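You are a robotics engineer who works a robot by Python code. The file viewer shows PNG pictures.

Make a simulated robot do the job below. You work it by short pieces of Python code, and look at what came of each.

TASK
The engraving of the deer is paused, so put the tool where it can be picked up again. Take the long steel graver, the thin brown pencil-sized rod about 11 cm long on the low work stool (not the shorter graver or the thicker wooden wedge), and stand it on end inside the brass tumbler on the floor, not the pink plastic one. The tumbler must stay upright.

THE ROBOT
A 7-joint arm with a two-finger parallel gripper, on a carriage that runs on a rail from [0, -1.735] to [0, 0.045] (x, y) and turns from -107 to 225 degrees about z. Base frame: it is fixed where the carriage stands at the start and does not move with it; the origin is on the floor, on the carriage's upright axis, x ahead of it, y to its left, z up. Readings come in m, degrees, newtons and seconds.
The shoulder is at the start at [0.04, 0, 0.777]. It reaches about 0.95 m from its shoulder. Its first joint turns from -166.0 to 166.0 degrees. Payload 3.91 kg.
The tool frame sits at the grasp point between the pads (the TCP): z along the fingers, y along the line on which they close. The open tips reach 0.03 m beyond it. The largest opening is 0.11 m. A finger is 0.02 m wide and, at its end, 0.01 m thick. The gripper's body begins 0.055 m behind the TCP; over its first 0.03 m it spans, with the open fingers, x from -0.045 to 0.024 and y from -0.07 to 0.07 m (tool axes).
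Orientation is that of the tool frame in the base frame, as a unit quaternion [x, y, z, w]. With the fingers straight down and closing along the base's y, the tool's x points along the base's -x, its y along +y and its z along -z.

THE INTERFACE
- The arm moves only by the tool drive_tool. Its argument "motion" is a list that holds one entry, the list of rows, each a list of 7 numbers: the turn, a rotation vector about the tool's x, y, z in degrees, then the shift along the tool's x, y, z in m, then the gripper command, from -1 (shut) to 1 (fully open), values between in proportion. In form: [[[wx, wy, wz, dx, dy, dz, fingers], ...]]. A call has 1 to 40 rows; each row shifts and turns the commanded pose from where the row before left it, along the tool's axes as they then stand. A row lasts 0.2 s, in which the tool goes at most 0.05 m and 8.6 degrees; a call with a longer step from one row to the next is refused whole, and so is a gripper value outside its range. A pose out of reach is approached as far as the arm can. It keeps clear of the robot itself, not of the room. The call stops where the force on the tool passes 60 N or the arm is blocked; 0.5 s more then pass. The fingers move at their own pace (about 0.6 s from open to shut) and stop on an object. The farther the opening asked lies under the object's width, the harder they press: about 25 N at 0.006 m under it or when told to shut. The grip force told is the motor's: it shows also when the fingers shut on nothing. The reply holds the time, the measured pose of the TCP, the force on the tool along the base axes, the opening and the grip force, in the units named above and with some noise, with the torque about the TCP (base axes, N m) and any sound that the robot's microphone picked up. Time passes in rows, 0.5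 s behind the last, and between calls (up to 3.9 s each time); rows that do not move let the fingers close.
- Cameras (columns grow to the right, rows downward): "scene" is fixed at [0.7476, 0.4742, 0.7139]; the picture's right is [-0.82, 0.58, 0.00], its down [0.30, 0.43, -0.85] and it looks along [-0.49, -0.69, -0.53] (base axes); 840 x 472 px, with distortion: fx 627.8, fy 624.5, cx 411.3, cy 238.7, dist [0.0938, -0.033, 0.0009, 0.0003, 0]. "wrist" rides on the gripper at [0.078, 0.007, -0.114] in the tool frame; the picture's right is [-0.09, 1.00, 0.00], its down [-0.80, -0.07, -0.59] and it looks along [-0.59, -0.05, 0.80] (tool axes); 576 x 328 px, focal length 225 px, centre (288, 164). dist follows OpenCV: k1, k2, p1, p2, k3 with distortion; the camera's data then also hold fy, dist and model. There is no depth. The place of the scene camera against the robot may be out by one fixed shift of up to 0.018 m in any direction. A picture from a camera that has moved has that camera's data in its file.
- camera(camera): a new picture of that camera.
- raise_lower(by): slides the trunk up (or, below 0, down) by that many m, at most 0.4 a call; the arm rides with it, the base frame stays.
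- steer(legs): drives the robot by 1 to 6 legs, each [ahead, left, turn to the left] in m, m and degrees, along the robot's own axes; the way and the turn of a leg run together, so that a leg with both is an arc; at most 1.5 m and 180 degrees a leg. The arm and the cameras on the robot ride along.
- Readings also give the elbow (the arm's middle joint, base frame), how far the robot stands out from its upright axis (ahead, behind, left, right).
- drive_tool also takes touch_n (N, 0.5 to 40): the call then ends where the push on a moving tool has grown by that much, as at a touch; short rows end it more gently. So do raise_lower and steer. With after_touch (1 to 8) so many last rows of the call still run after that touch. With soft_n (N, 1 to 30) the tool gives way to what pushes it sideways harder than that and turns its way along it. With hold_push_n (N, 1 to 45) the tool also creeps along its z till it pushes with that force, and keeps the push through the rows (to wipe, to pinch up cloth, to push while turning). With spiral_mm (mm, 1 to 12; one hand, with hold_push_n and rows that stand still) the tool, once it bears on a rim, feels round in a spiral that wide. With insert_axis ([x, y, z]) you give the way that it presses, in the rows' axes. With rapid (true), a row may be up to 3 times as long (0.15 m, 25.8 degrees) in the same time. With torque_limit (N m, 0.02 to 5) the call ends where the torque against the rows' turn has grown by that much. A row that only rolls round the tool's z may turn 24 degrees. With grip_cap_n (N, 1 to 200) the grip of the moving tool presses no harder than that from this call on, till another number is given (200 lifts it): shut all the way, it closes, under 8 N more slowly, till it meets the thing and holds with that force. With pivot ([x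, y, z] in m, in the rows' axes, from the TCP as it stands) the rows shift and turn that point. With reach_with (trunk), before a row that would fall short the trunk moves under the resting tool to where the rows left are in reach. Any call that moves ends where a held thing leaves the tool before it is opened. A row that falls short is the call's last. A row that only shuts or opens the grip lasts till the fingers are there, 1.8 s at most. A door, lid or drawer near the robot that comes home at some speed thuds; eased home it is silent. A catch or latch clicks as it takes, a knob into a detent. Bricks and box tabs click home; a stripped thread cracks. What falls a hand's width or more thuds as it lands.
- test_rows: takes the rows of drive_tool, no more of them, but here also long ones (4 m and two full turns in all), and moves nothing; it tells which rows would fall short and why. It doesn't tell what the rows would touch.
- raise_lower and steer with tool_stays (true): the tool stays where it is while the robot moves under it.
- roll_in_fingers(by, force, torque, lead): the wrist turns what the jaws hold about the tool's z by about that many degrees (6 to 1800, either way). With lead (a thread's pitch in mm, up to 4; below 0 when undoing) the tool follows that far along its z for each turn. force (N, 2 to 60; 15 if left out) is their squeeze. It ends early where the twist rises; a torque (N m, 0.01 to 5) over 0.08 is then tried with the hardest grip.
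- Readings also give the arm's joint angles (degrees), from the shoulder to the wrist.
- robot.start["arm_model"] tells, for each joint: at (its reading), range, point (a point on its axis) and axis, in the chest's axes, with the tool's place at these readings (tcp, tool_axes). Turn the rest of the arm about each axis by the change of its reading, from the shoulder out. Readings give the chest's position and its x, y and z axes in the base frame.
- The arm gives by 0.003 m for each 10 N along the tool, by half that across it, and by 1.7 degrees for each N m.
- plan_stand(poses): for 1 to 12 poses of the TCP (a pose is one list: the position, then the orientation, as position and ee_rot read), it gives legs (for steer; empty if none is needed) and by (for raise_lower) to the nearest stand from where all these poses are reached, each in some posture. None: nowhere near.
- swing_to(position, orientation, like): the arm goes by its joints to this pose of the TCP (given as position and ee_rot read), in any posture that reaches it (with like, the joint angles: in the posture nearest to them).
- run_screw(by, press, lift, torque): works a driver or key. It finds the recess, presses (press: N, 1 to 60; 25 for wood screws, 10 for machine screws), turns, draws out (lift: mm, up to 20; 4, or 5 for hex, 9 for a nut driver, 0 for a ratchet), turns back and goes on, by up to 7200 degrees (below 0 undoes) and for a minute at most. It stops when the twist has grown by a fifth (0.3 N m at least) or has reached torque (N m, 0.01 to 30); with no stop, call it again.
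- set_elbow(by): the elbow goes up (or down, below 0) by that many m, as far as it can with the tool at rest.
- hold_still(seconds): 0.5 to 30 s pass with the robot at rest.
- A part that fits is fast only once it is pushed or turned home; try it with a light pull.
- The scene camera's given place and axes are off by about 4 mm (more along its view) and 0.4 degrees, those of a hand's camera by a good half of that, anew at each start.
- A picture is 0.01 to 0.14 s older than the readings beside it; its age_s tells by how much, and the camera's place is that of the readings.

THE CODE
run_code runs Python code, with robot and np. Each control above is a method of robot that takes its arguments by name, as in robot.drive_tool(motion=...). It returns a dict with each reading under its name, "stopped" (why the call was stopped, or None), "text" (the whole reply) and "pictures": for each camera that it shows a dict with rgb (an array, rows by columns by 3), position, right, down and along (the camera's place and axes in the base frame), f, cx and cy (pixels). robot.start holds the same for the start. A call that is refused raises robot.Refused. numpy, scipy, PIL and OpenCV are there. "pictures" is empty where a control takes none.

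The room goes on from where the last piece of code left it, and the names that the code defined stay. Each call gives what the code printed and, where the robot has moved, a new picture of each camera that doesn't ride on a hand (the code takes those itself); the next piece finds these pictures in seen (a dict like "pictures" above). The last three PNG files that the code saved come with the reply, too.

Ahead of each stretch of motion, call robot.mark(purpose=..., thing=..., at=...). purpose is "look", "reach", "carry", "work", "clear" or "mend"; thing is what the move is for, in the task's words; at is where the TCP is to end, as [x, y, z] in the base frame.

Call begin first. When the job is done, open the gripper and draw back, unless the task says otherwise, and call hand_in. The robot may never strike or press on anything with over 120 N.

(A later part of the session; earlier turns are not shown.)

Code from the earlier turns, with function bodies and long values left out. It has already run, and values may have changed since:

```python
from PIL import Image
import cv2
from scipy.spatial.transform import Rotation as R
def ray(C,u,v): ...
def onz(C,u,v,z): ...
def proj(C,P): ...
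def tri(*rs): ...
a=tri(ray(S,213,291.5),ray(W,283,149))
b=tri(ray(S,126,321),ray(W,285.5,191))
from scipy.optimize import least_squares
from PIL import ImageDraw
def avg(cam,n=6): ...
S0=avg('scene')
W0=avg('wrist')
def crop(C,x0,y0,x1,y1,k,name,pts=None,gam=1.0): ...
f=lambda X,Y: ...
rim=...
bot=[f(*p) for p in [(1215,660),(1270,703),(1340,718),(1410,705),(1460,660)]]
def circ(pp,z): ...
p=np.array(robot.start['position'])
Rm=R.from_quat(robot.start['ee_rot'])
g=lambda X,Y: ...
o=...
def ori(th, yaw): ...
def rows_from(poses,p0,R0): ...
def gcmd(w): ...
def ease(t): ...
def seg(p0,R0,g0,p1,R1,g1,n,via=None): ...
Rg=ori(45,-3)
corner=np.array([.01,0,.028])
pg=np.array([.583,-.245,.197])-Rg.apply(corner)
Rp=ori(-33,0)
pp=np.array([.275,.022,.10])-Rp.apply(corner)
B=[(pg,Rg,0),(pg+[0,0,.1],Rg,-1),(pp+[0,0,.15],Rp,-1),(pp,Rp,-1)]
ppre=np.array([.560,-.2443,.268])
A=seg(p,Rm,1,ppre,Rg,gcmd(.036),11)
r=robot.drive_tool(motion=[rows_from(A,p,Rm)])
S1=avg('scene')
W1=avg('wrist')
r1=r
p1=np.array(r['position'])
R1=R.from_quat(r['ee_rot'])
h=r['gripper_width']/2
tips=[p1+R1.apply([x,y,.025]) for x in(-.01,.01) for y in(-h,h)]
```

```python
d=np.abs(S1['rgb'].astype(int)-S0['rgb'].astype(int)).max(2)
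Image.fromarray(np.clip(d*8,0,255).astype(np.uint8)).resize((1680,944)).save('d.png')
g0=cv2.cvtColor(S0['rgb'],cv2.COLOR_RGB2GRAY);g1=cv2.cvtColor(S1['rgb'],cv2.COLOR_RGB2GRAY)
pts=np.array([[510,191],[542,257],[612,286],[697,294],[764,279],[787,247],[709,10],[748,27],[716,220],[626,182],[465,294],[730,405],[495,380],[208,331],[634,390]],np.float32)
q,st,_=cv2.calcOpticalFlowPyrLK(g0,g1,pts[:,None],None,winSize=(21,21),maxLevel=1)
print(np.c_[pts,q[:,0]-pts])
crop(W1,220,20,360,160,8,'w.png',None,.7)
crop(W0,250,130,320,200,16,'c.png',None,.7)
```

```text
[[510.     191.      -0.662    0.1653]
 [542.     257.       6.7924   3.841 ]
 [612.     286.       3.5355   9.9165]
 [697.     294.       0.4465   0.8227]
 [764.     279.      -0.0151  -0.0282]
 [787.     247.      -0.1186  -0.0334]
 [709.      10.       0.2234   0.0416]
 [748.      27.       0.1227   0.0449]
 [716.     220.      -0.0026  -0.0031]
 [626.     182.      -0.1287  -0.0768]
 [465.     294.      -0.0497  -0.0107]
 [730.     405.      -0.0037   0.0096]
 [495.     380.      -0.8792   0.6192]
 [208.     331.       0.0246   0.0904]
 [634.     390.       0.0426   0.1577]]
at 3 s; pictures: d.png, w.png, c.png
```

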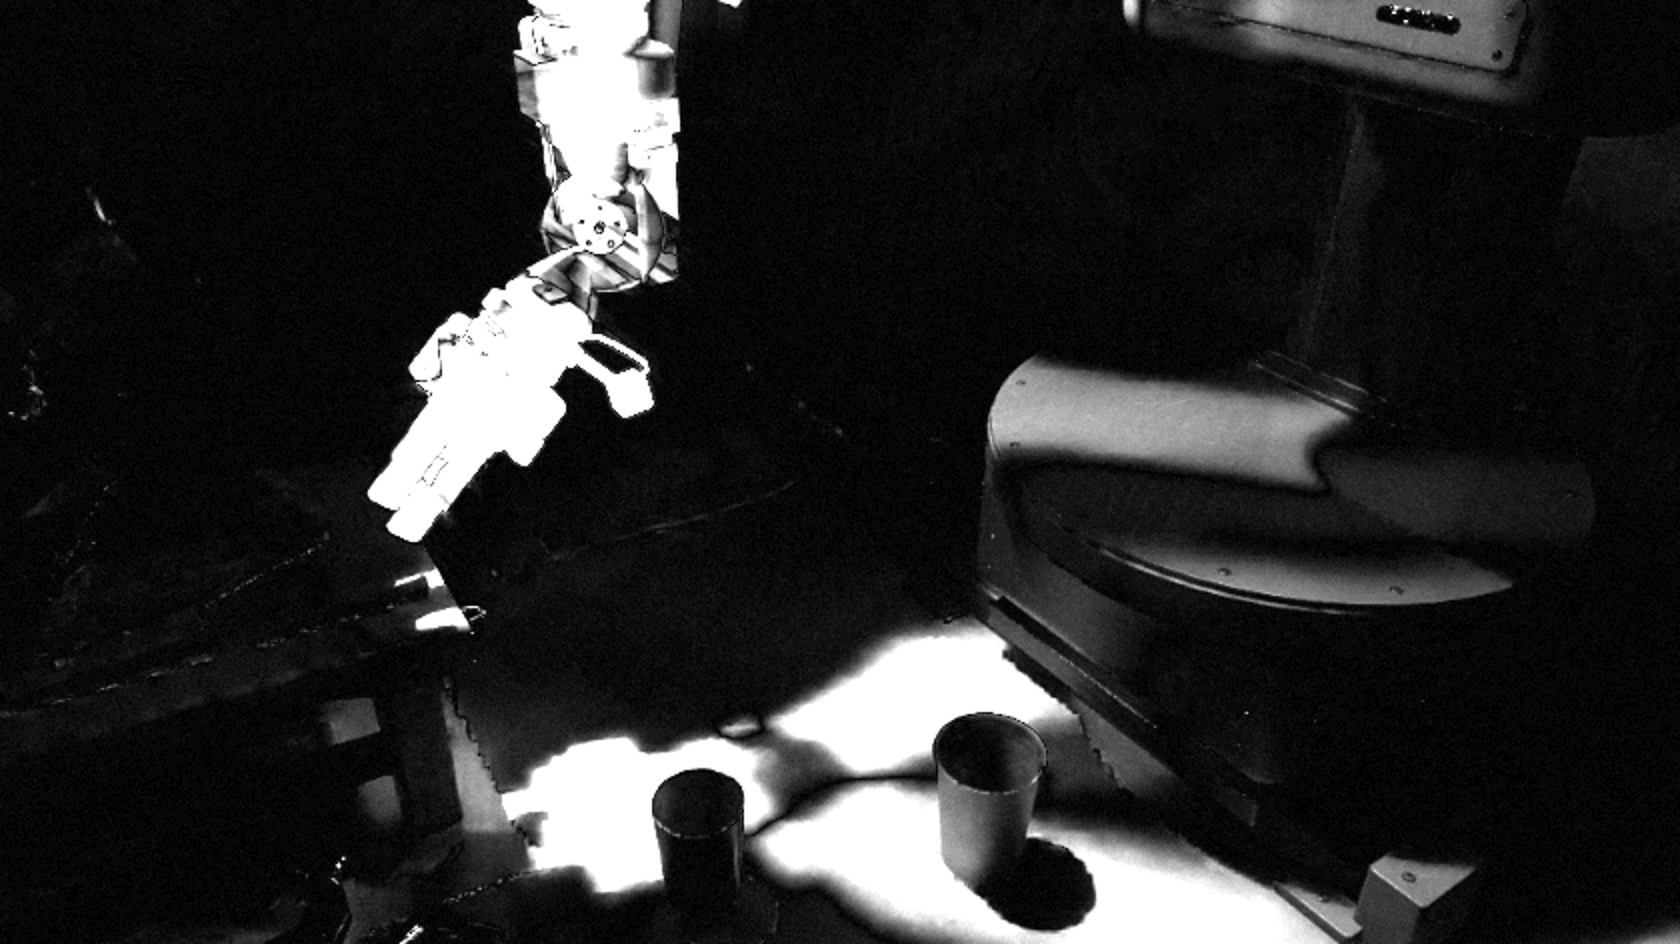

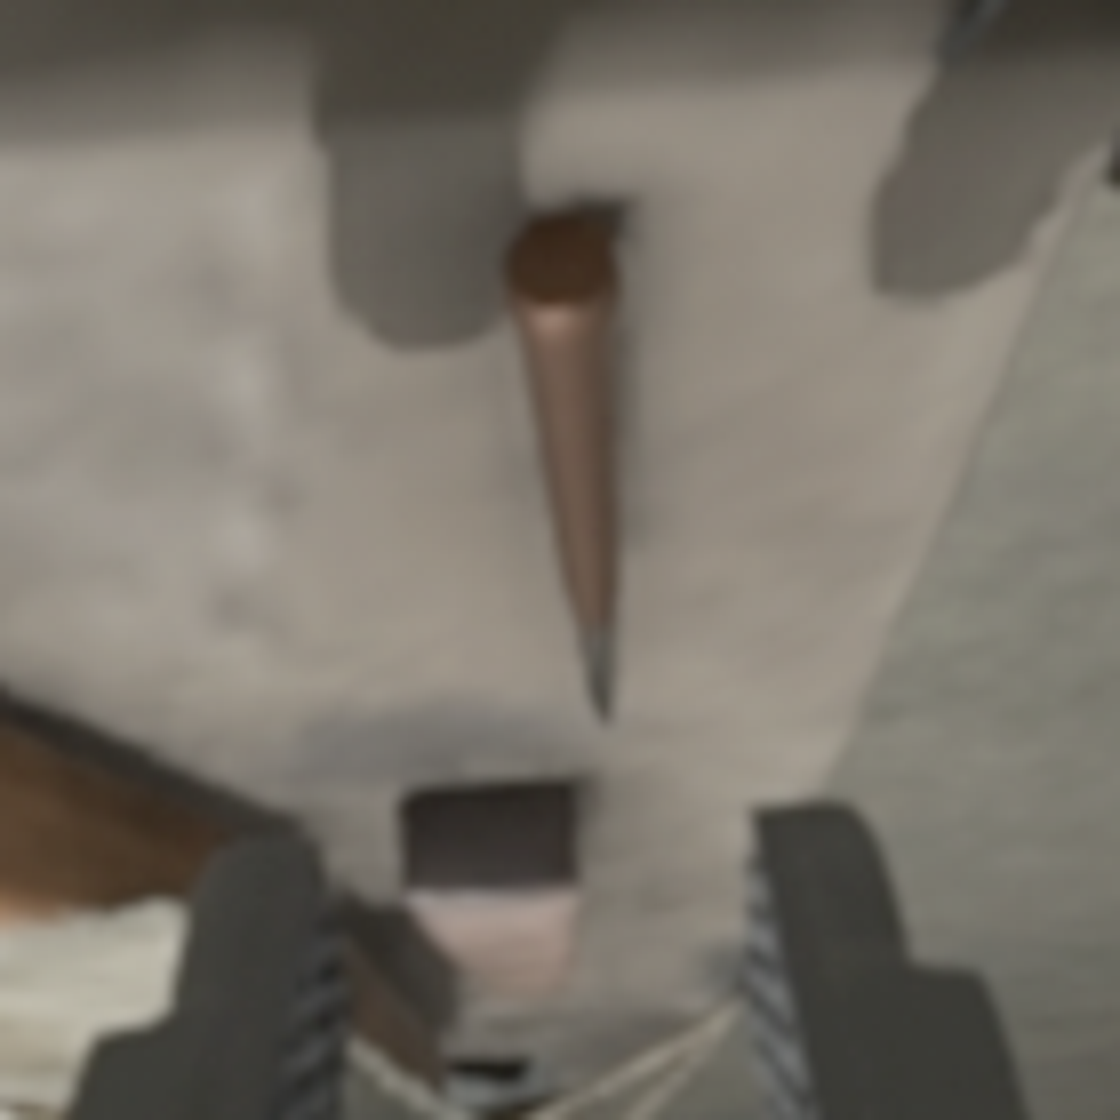

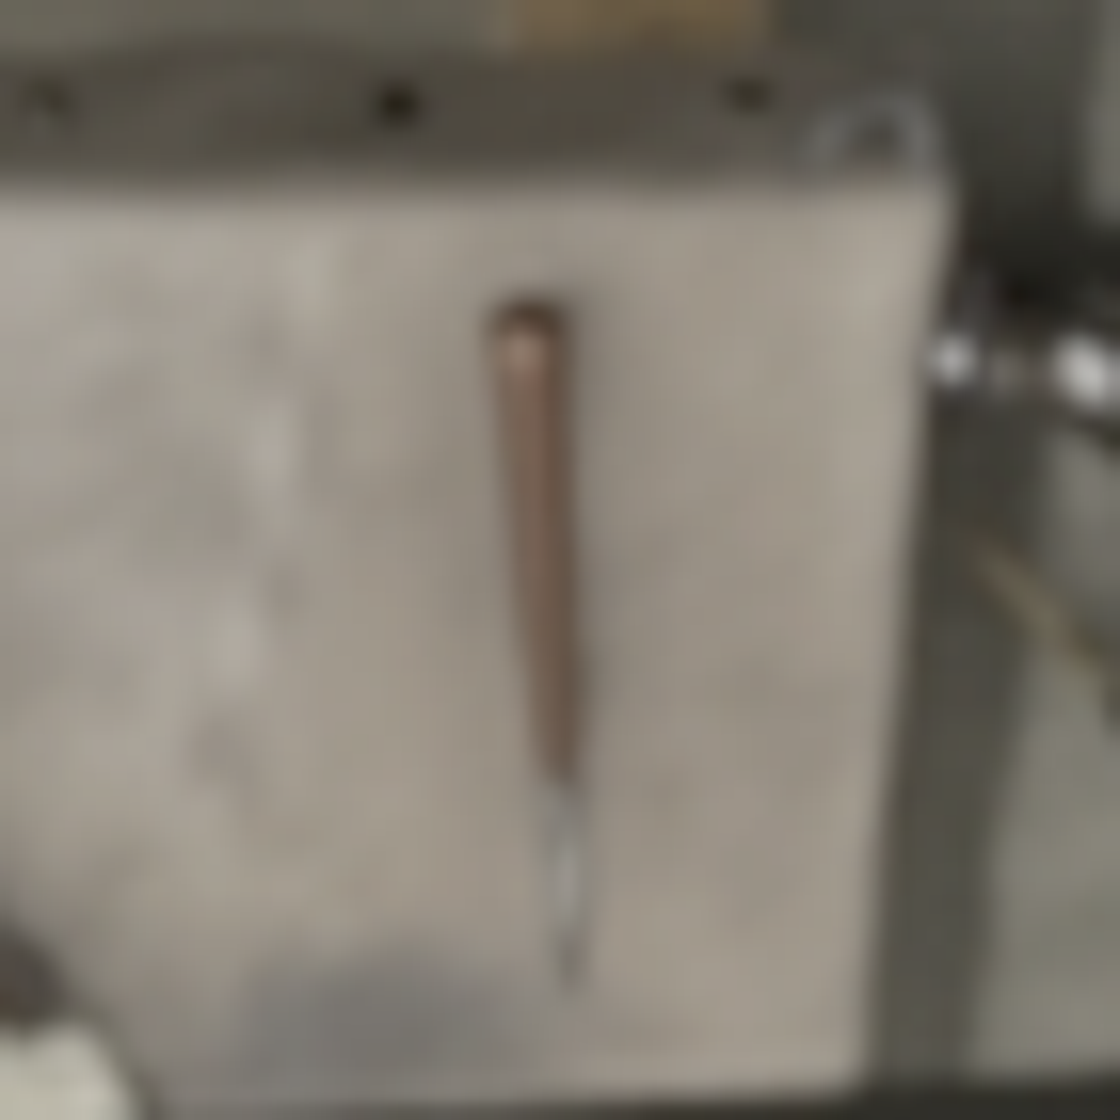

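```python
def px(x0,y0,k): return lambda X,Y:np.array([x0+X/k-.5,y0+Y/k-.5])
s0=px(240,0,7);s1=px(100,200,8);w0=px(150,90,6);w1=px(220,20,8);w0b=px(250,130,16)
poses={0:(p,Rm,W0),1:(p1,R1,W1)}
# finger obs: cam,pose,sx,y,pixel
fo=[('s',0,-1,-.055,s0(289,785)),('s',0,1,-.055,s0(377,767)),('s',0,-1,.055,s0(567,980)),
    ('s',1,-1,-h,s1(688,396)),('s',1,1,-h,s1(783,437)),('s',1,-1,h,s1(750,503)),
    ('w',0,1,-.055,w0(335,238)),('w',0,-1,-.055,w0(381,370)),('w',0,1,.055,w0(1320,160)),('w',0,-1,.055,w0(1301,305)),
    ('w',1,1,h,w1(752,808)),('w',1,1,-h,w1(315,838))]
po={'end':[('s',0,s1(908,732)),('w',1,w1(560,262)),('w',0,w0b(525,318))],
    'tip':[('s',0,s1(205,970)),('w',1,w1(606,724)),('w',0,w0b(571,995))],
    'fer':[('s',0,s1(472,878)),('w',1,w1(597,615)),('w',0,w0b(560,780))],
    'pink':[('s',0,np.array(f(343,430))),('w',0,np.array([1117/3-.5,208/3-.5]))],
    'paper':[('s',0,s1(1405,612)),('w',0,np.array([491/3-.5,121/3-.5]))]}
X0={'end':a[0],'tip':b[0],'fer':(a[0]+b[0])/2,'pink':np.array([.47,-.06,.088]),'paper':np.array([.39,-.485,.01])}
def cams(x):
    Sx=dict(S0);Q=R.from_rotvec(x[3:6]);Sx['position']=S0['position']+x[:3]
    for k in('right','down','along'):Sx[k]=Q.apply(S0[k])
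    def Wf(Rt,Wc):
        Wx=dict(Wc);Q=R.from_rotvec(Rt.apply(x[9:12]));Wx['position']=Wc['position']+Rt.apply(x[6:9])
        for k in('right','down','along'):Wx[k]=Q.apply(Wc[k])
        return Wx
    return Sx,Wf
def res(x):
    Sx,Wf=cams(x);L,hw=x[12:14];o=[]
    C=lambda c,i:Sx if c=='s' else Wf(*poses[i][1:])
    for c,i,sx,y,uv in fo: o+=list((proj(C(c,i),poses[i][0]+poses[i][1].apply([sx*hw,y,L]))[0]-uv)/.8)
    for j,k in enumerate(po):
        for c,i,uv in po[k]: o+=list((proj(C(c,i),x[14+3*j:17+3*j])[0]-uv)/.7)
    o+=list(x[:3]/.01)+list(x[3:6]/.006)+list(x[6:9]/.0025)+list(x[9:12]/.004)+[(L-.027)/.003,(hw-.01)/.002,(x[14+3*4+2]-.006)/.004]
    return np.array(o)
x0=np.r_[np.zeros(12),.025,.01,np.concatenate([X0[k] for k in po])]
sol=least_squares(res,x0,x_scale=.01);x=sol.x
sd=np.sqrt(np.diag(np.linalg.inv(sol.jac.T@sol.jac)))
print(x[:14]);print(sd[:14]);print(x[14:].reshape(-1,3));print(sd[14:].reshape(-1,3));print(sol.fun.round(1))
E,T,F=x[14:23].reshape(3,3);print(np.linalg.norm(E-T),np.degrees(np.arctan2(*(T-E)[[1,0]])))
Sx,Wf=cams(x)
print('diam',110/8/225.3*np.dot(E-W1['position'],W1['along']))
```

```text
[-0.0078 -0.0024 -0.0047  0.0045  0.0021  0.0043 -0.0027  0.0016  0.0052
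 -0.0032  0.0015 -0.0033  0.0267  0.0092]
[0.0036 0.0032 0.0032 0.0039 0.0035 0.0038 0.0006 0.0005 0.0013 0.0029
 0.0031 0.0024 0.0011 0.0002]
[[ 0.5661 -0.2398  0.1975]
 [ 0.6753 -0.2447  0.1941]
 [ 0.6357 -0.2425  0.196 ]
 [ 0.4675 -0.0581  0.086 ]
 [ 0.3901 -0.4796  0.0089]]
[[0.0011 0.0005 0.0011]
 [0.0013 0.0008 0.0011]
 [0.0012 0.0007 0.001 ]
 [0.0014 0.0014 0.0023]
 [0.0016 0.0027 0.0029]]
[-0.4  0.1 -0.1 -0.1 -0.1 -0.1  0.5  0.3  0.5  0.6  0.4 -0.3  0.5 -0.2
  0.3  0.4 -0.  -0.2 -0.2 -0.2 -1.1  0.   0.6  0.5 -0.5 -0.6 -0.1 -0.3
  0.7  0.1  0.1  0.1 -0.4  0.2  0.6 -0.2 -0.3 -0.2 -0.1 -0.   0.5 -0.5
  0.4  0.  -0.3  0.4 -0.4  0.3 -0.  -0.4 -0.8 -0.2 -0.5  0.8  0.3  0.7
 -1.1  0.6  2.1 -0.8  0.4 -0.8 -0.1 -0.4  0.7]
0.10937423556062723 -2.5678638274841052
diam 0.009503919955932373
at 3 s; pictures: none, as the robot has not moved
```

```python
print(R1.inv().apply(W1['position']-p1), Rm.inv().apply(W0['position']-p))
print(R1.inv().apply(W1['along']), Rm.inv().apply(W0['along']))
for i in range(4):
    c=robot.camera(camera='wrist');print({k:v for k,v in c.items() if k!='pictures'},c['pictures']['wrist']['position'])
am=robot.start['arm_model']
def fk(q,chest):
    P=np.array(am['tcp']);M=R.from_matrix(np.array(am['tool_axes']).T)
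    for i in range(6,-1,-1):
        Q=R.from_rotvec(np.array(am['axis'][i])*np.radians(q[i]-am['at'][i]));c=np.array(am['point'][i])
        P=c+Q.apply(P-c);M=Q*M
    return P+chest,M.as_quat()
print(fk(r1['joint angles'],np.array(r1['chest position'])),p1)
print(fk(robot.start['joint angles'],np.array(r1['chest position'])),p)
```

```text
[ 0.0775  0.0047 -0.1141] [ 0.0783  0.0053 -0.1165]
[-0.5916 -0.0504  0.8047] [-0.5897 -0.0546  0.8058]
{'stopped': None, 'text': 'taken', 'taken': ''} [ 0.4234 -0.2324  0.2955]
{'stopped': None, 'text': 'taken', 'taken': ''} [ 0.4234 -0.2324  0.2955]
{'stopped': None, 'text': 'taken', 'taken': ''} [ 0.4234 -0.2324  0.2955]
{'stopped': None, 'text': 'taken', 'taken': ''} [ 0.4234 -0.2324  0.2955]
(array([ 0.5587, -0.246 ,  0.271 ]), array([ 0.0231,  0.9237, -0.0122,  0.3823])) [ 0.5584 -0.2447  0.2697]
(array([ 0.4179, -0.22  ,  0.4401]), array([ 0.0003,  1.    , -0.0013,  0.0003])) [ 0.4186 -0.2181  0.4375]
at 3 s; pictures: none, as the robot has not moved
```

```python
corner=np.array([.0092,0,.0267])
u=(T-E)/np.linalg.norm(T-E)
tgt=E+u*.015; tgt[2]=.1925
pg=tgt-Rg.apply(corner)
pa=pg+[0,0,.005]
path=[]
n=11
for i in range(1,n+1):
    t=i/n; e=1-(1-t)**2
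    P=p1+(pa-p1)*np.array([e,e,t]); path.append((P,Rg,gcmd(.036-.012*e)))
for i in range(1,10): path.append((pa-[0,0,.001*i],Rg,gcmd(.024)))
robot.mark(purpose="reach",thing="long steel graver",at=[float(v) for v in pg])
r=robot.drive_tool(motion=[rows_from(path,p1,Rg)],touch_n=2.5)
print(pg);print(r['text'])
S2=avg('scene');W2=avg('wrist');r2=r
p2=np.array(r['position']);R2=R.from_quat(r['ee_rot']);h2=r['gripper_width']/2
tips=[p2+R2.apply([xx,y,.0267]) for xx in(-.0092,.0092) for y in(-h2,h2)]
def Sc(C): D=dict(Sx);D['rgb']=C['rgb'];return D
crop(Sc(S2),110,240,270,340,10,'s.png',np.array(tips+[E,T]),.7)
crop(Wf(R2,W2),210,70,370,210,8,'w.png',np.array(tips+[E,T]),.7)
```

```text
[ 0.5687 -0.2398  0.2179]
time_s: 7.0
position: [0.5691, -0.2403, 0.2176]
ee_rot: [0.024, 0.924, -0.012, 0.383]
contact_force: [0.2, -0.4, 0.7]
torque: [-0.01, -0.04, 0.0]
gripper_width: 0.0231
gripper_force: 0.1
joint angles: [54.0, 98.7, 26.7, 81.4, -26.0, -28.0, -35.4]
elbow: [0.2709, -0.291, 0.6836]
joints allow a turn about the tool's z of: [280.0, -240.0]
trunk travel left (down, up): [-0.222, 0.368]
robot x, y, heading: [0.0048, -0.0001, -0.1]
stands out: [0.598, 0.209, 0.255, 1.945]
chest position: [-0.0005, -0.0008, 0.7774]
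chest axes: [[1.0, 0.0, 0.0], [0.0, 1.0, 0.0], [0.0, 0.0, 1.0]]
stopped in row 18: the force on the tool changed by as much as was asked; the commanded pose now lies on the row's line, as far along as the tool got
at 7 s; pictures: scene, s.png, w.png
```

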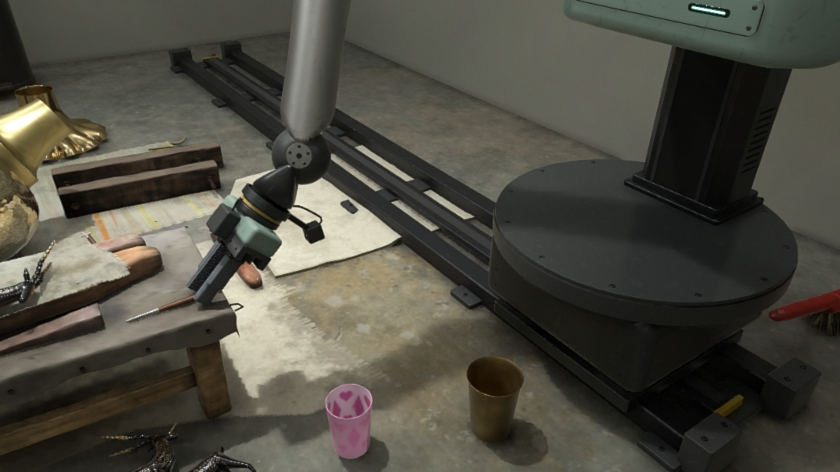

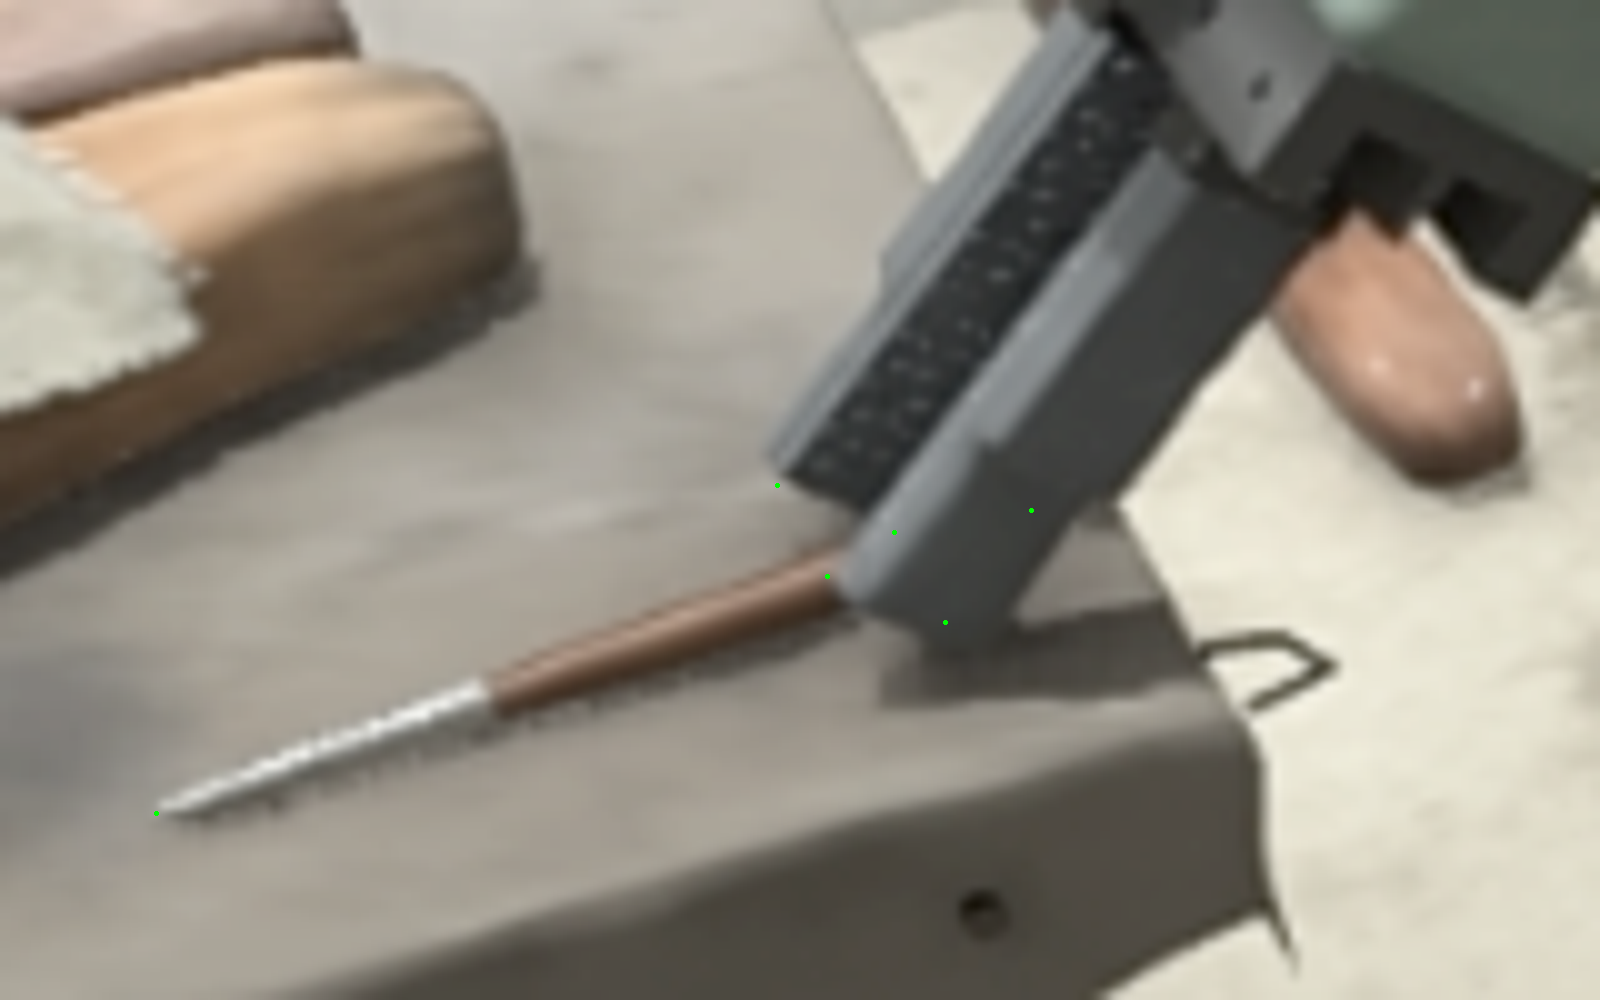

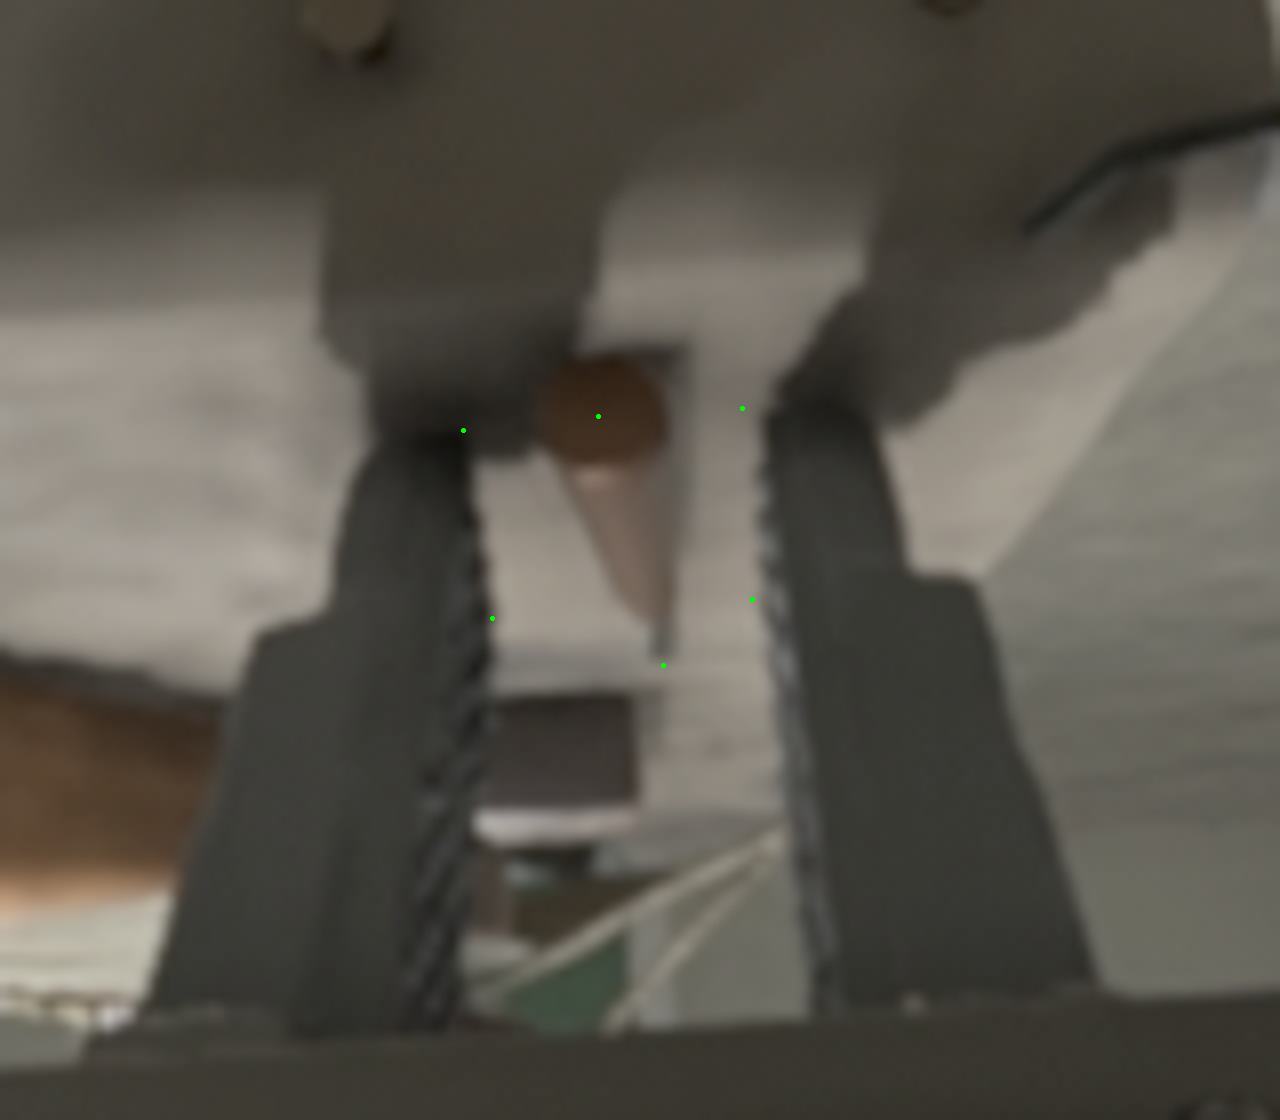

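```python
r=robot.drive_tool(motion=[[[0,0,0,0,0,0,-1]]])
print(r['text']);r3=r
S3=avg('scene');W3=avg('wrist')
crop(S3,110,240,270,340,8,'s.png',None,.7)
crop(W3,210,70,370,210,7,'w.png',None,.7)
def circ2(C,pp,z):
    P=np.array([onz(C,u_,v_,z) for u_,v_ in pp])[:,:2]
    rr=least_squares(lambda x:np.linalg.norm(P-x[:2],axis=1)-x[2],[*P.mean(0),.03]); return rr.x,np.abs(rr.fun).max()
print(circ2(Sx,bot,0))
for z in (.095,.1,.105): print(z,circ2(Sx,rim,z))
```

```text
time_s: 7.5
position: [0.5691, -0.2402, 0.2177]
ee_rot: [0.024, 0.923, -0.011, 0.384]
contact_force: [0.4, 0.4, -0.9]
mean force: [-0.01, -0.1, 0.24]
torque: [-0.02, 0.0, 0.01]
gripper_width: 0.0083
gripper_force: 24.8
joint angles: [54.1, 98.7, 26.7, 81.4, -26.1, -28.0, -35.4]
elbow: [0.2709, -0.291, 0.6836]
joints allow a turn about the tool's z of: [280.0, -240.0]
trunk travel left (down, up): [-0.222, 0.368]
robot x, y, heading: [0.0048, -0.0001, -0.1]
stands out: [0.597, 0.209, 0.255, 1.945]
chest position: [-0.0005, -0.0008, 0.7774]
chest axes: [[1.0, 0.0, 0.0], [0.0, 1.0, 0.0], [0.0, 0.0, 1.0]]
(array([0.2882, 0.0242, 0.0283]), np.float64(0.00024133577719222254))
0.095 (array([0.2851, 0.0217, 0.0382]), np.float64(0.0009189243020809659))
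0.1 (array([0.2888, 0.0254, 0.0379]), np.float64(0.0009114434104786004))
0.105 (array([0.2925, 0.0291, 0.0376]), np.float64(0.0009039625189411274))
at 8 s; pictures: scene, s.png, w.png
```

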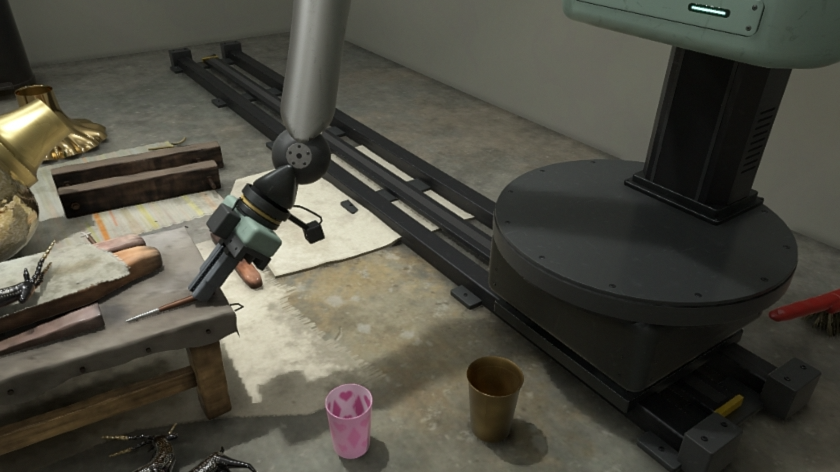

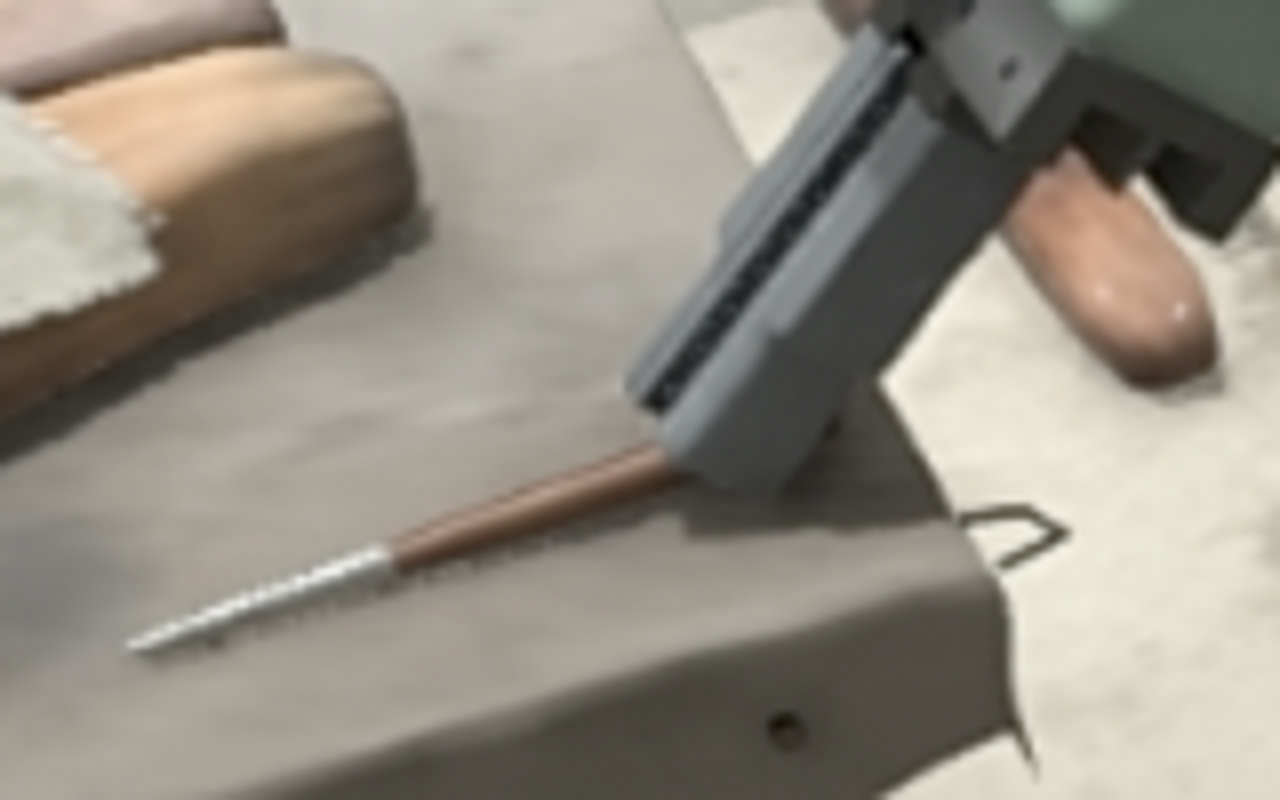

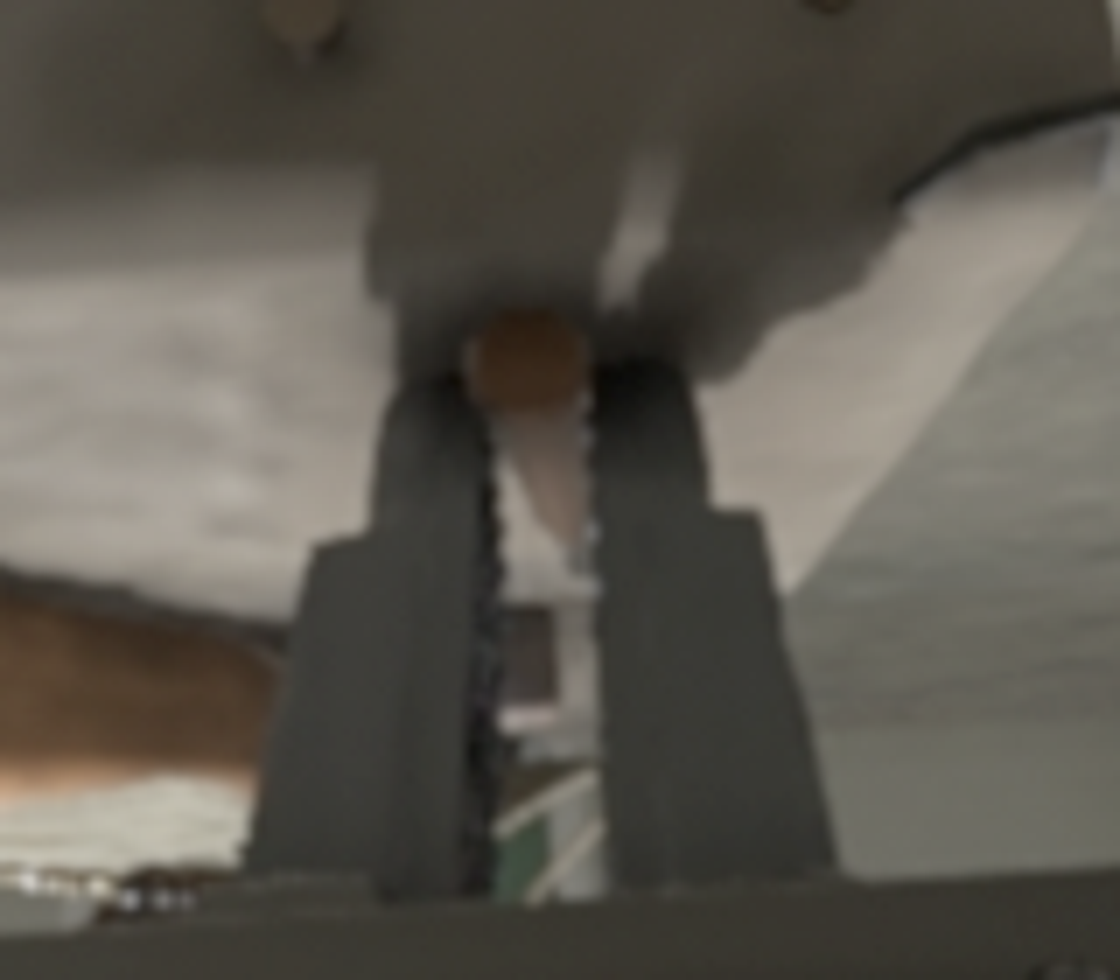

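```python
p3=np.array(r3['position'])
Et=Rg.inv().apply(E-p3);Tt=Rg.inv().apply(T-p3);Et[1]=0;Tt[1]=0
print(Et,Tt)
cup=np.array([.2885,.025])
Rp=ori(-34,-3)
ph=np.array([cup[0]-.002,cup[1],.125])-Rp.apply(Tt)
P0,P1,P2,P3=p3,p3+[0,0,.13],ph+[.01,-.01,.11],ph
n=22;path=[]
for i in range(1,n+1):
    t=ease(i/n)
    P=(1-t)**3*P0+3*t*(1-t)**2*P1+3*t*t*(1-t)*P2+t**3*P3
    k=ease(np.clip((i/n-.17)/.76,0,1))
    Q=ori(45-79*k,-3);path.append((P,Q,-1))
rows=np.array(rows_from(path,p3,Rg))
for P,Q,_ in path: print(P,P+Q.apply(Tt),P+Q.apply([.1,0,-.114]))
print(np.linalg.norm(rows[:,:3],axis=1).max(),np.linalg.norm(rows[:,3:6],axis=1).max())
tr=robot.test_rows(motion=[rows_from(path+[(ph-[0,0,.13],Rp,-1)],p3,Rg)])['text'];print(tr)
if 'every row is in reach' in tr and np.linalg.norm(rows[:,3:6],axis=1).max()<.05:
    robot.mark(purpose="carry",thing="long steel graver",at=[float(v) for v in ph-[0,0,.121]])
    r=robot.drive_tool(motion=[rows.tolist()]);print(ph);print(r['text']);r4=r
    S4=avg('scene');W4=avg('wrist')
    p4=np.array(r['position']);R4=R.from_quat(r['ee_rot'])
    an=np.linspace(0,2*np.pi,16,endpoint=False)
    ring=lambda c,rr,z:[np.array([c[0]+rr*np.cos(a_),c[1]+rr*np.sin(a_),z]) for a_ in an]
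    pts=np.array([p4+R4.apply(Et),p4+R4.apply(Tt)]+ring(cup,.038,.0995))
    crop(Sc(S4),420,230,580,450,6,'s.png',pts,.6)
    crop(Wf(R4,W4),200,80,380,240,7,'w.png',pts,.6)
```

```text
[0.0165 0.     0.0121] [-0.0585  0.      0.0918]
[ 0.5691 -0.2402  0.22  ] [ 0.6752 -0.2457  0.1964] [ 0.418  -0.2323  0.2299]
[ 0.5687 -0.2398  0.2266] [ 0.6748 -0.2454  0.203 ] [ 0.4176 -0.2319  0.2365]
[ 0.5671 -0.2383  0.2364] [ 0.6732 -0.2439  0.2129] [ 0.416  -0.2304  0.2463]
[ 0.5633 -0.2347  0.2487] [ 0.6694 -0.2403  0.225 ] [ 0.4122 -0.2268  0.2587]
[ 0.5563 -0.2281  0.2621] [ 0.6619 -0.2336  0.2361] [ 0.4055 -0.2202  0.2754]
[ 0.5454 -0.2177  0.2757] [ 0.6496 -0.2232  0.2449] [ 0.3953 -0.2099  0.296 ]
[ 0.53   -0.2032  0.2884] [ 0.6319 -0.2086  0.2505] [ 0.3817 -0.1955  0.3188]
[ 0.5104 -0.1847  0.2994] [ 0.6087 -0.1898  0.2529] [ 0.3652 -0.1771  0.3425]
[ 0.487  -0.1625  0.3079] [ 0.5801 -0.1674  0.2518] [ 0.3469 -0.1552  0.3654]
[ 0.4608 -0.1377  0.3135] [ 0.5471 -0.1422  0.2473] [ 0.3279 -0.1308  0.3862]
[ 0.433  -0.1114  0.3158] [ 0.5108 -0.1155  0.2398] [ 0.3097 -0.105   0.4038]
[ 0.4051 -0.085   0.3147] [ 0.473  -0.0886  0.2298] [ 0.2935 -0.0791  0.4172]
[ 0.3784 -0.0598  0.3105] [ 0.4354 -0.0628  0.2178] [ 0.2803 -0.0546  0.426 ]
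[ 0.3544 -0.037   0.3035] [ 0.3999 -0.0394  0.2046] [ 0.2708 -0.0326  0.4299]
[ 0.3339 -0.0176  0.2942] [ 0.368  -0.0194  0.1908] [ 0.2651 -0.014   0.4292]
[ 0.3176 -0.0021  0.2833] [ 0.3408 -0.0033  0.1769] [0.263  0.0008 0.4247]
[0.3056 0.0093 0.2716] [0.3193 0.0086 0.1637] [0.2638 0.0115 0.4174]
[0.2976 0.017  0.2601] [0.3035 0.0167 0.1514] [0.2664 0.0186 0.4085]
[0.2928 0.0215 0.2497] [0.2932 0.0215 0.1409] [0.2692 0.0227 0.3995]
[0.2905 0.0238 0.2413] [0.2879 0.0239 0.1325] [0.2709 0.0248 0.3917]
[0.2896 0.0246 0.2358] [0.2867 0.0248 0.127 ] [0.2705 0.0256 0.3862]
[0.2894 0.0248 0.2338] [0.2865 0.025  0.125 ] [0.2702 0.0259 0.3842]
7.0626447806295705 0.03846466002032611
every row is in reach
[0.2894 0.0248 0.2338]
time_s: 12.3
position: [0.2892, 0.0246, 0.2347]
ee_rot: [0.025, 0.956, 0.006, -0.292]
contact_force: [0.3, -0.7, -0.9]
torque: [0.01, -0.01, 0.04]
gripper_width: 0.0083
gripper_force: 24.8
joint angles: [-12.4, 86.6, -8.6, 102.9, 33.2, 28.7, -22.3]
elbow: [0.4158, 0.0748, 0.7595]
joints allow a turn about the tool's z of: [220.0, -230.0]
trunk travel left (down, up): [-0.222, 0.368]
robot x, y, heading: [0.0048, -0.0001, -0.1]
stands out: [0.492, 0.209, 0.255, 1.945]
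chest position: [-0.0004, -0.0008, 0.7772]
chest axes: [[1.0, 0.0, 0.0], [0.0, 1.0, 0.0], [0.0, 0.0, 1.0]]
at 12 s; pictures: scene, s.png, w.png
```

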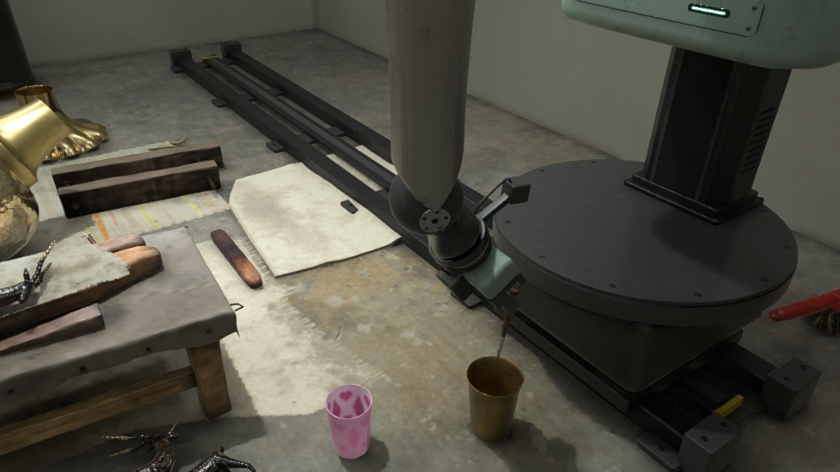

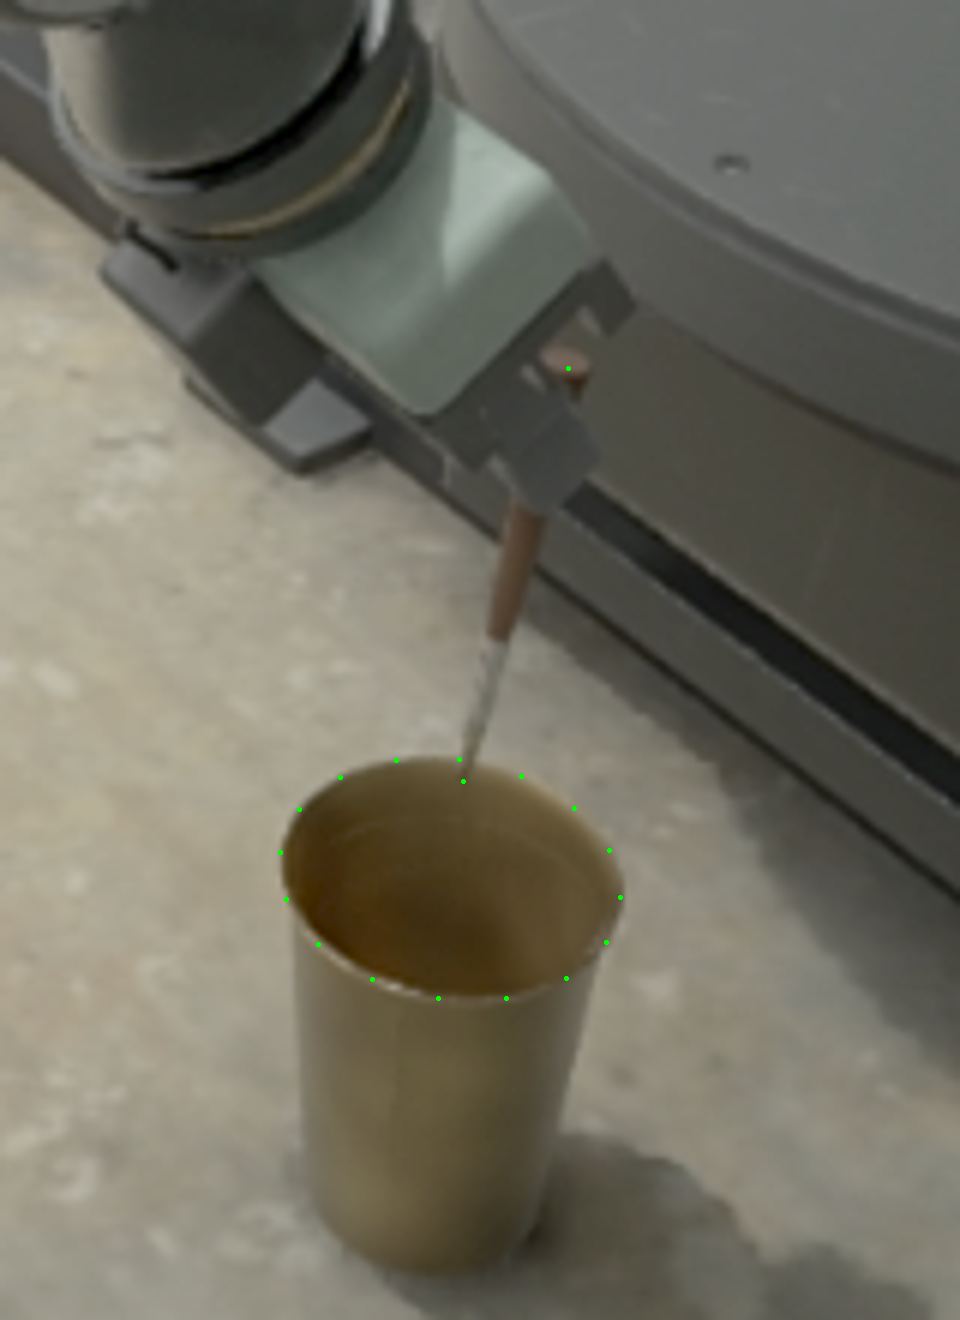

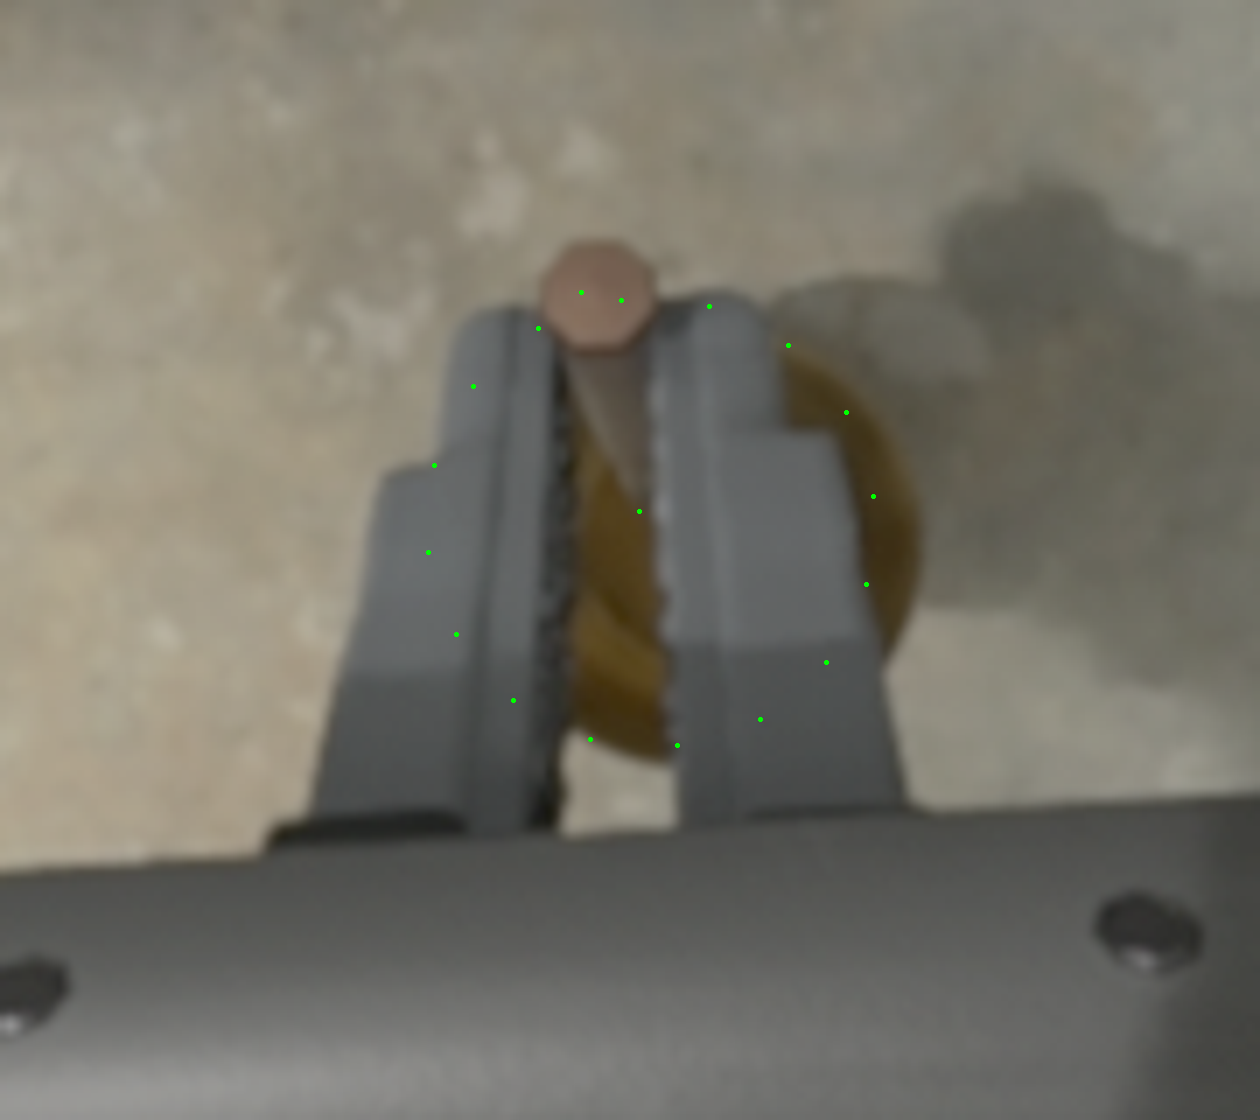

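```python
w4=px(200,80,7)
Wx=Wf(R4,W4)
# tie the hand camera to the held handle's end
off=(p4+R4.apply(Et))-onz(Wx,*w4(599,296),(p4+R4.apply(Et))[2]);print(off)
Wx['position']=Wx['position']+off
rimw=[w4(*q) for q in [(790,343),(850,388),(900,460),(922,545),(912,615),(888,665),(660,763),(620,756),(575,735)]]
s4=px(420,230,6)
rims=rim+[s4(*q) for q in [(281,865),(430,756),(624,890),(470,1000)]]
def rr_(x):
    return np.r_[[np.linalg.norm(onz(Wx,*q,x[2])[:2]-x[:2])-x[3] for q in rimw],[np.linalg.norm(onz(Sx,*q,x[2])[:2]-x[:2])-x[3] for q in rims]]
so=least_squares(rr_,[*cup,.1,.038]);print(so.x,so.fun.round(4))
print('tip',p4+R4.apply(Tt),'end',p4+R4.apply(Et))
for c in ([.0092,0,.0267],[-.0092,0,.0267],[-.045,0,-.055],[.024,0,-.055],[.1,0,-.114]): print(c,p4+R4.apply(c)-(p4+R4.apply(Tt)))
crop(W4,0,0,576,328,3,'w.png',None,.7)
```

```text
[-0.0005 -0.0014  0.    ]
[0.2927 0.03   0.1059 0.0374] [-0.0002 -0.0005 -0.0003  0.0005  0.0006  0.0004 -0.0013 -0.0009 -0.0008
  0.0006  0.0003  0.0008 -0.0012  0.0001 -0.0008  0.0007  0.0004 -0.0001
  0.0005  0.0008  0.0003 -0.0001]
tip [0.2864 0.0244 0.1259] end [0.2688 0.0256 0.2338]
[0.0092, 0, 0.0267] [-0.0197  0.0013  0.0918]
[-0.0092, 0, 0.0267] [-0.0045  0.0005  0.0815]
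[-0.045, 0, -0.055] [ 0.0708 -0.0032  0.1293]
[0.024, 0, -0.055] [ 0.0136 -0.0002  0.1678]
[0.1, 0, -0.114] [-0.0164  0.0017  0.2592]
at 12 s; pictures: w.png
```

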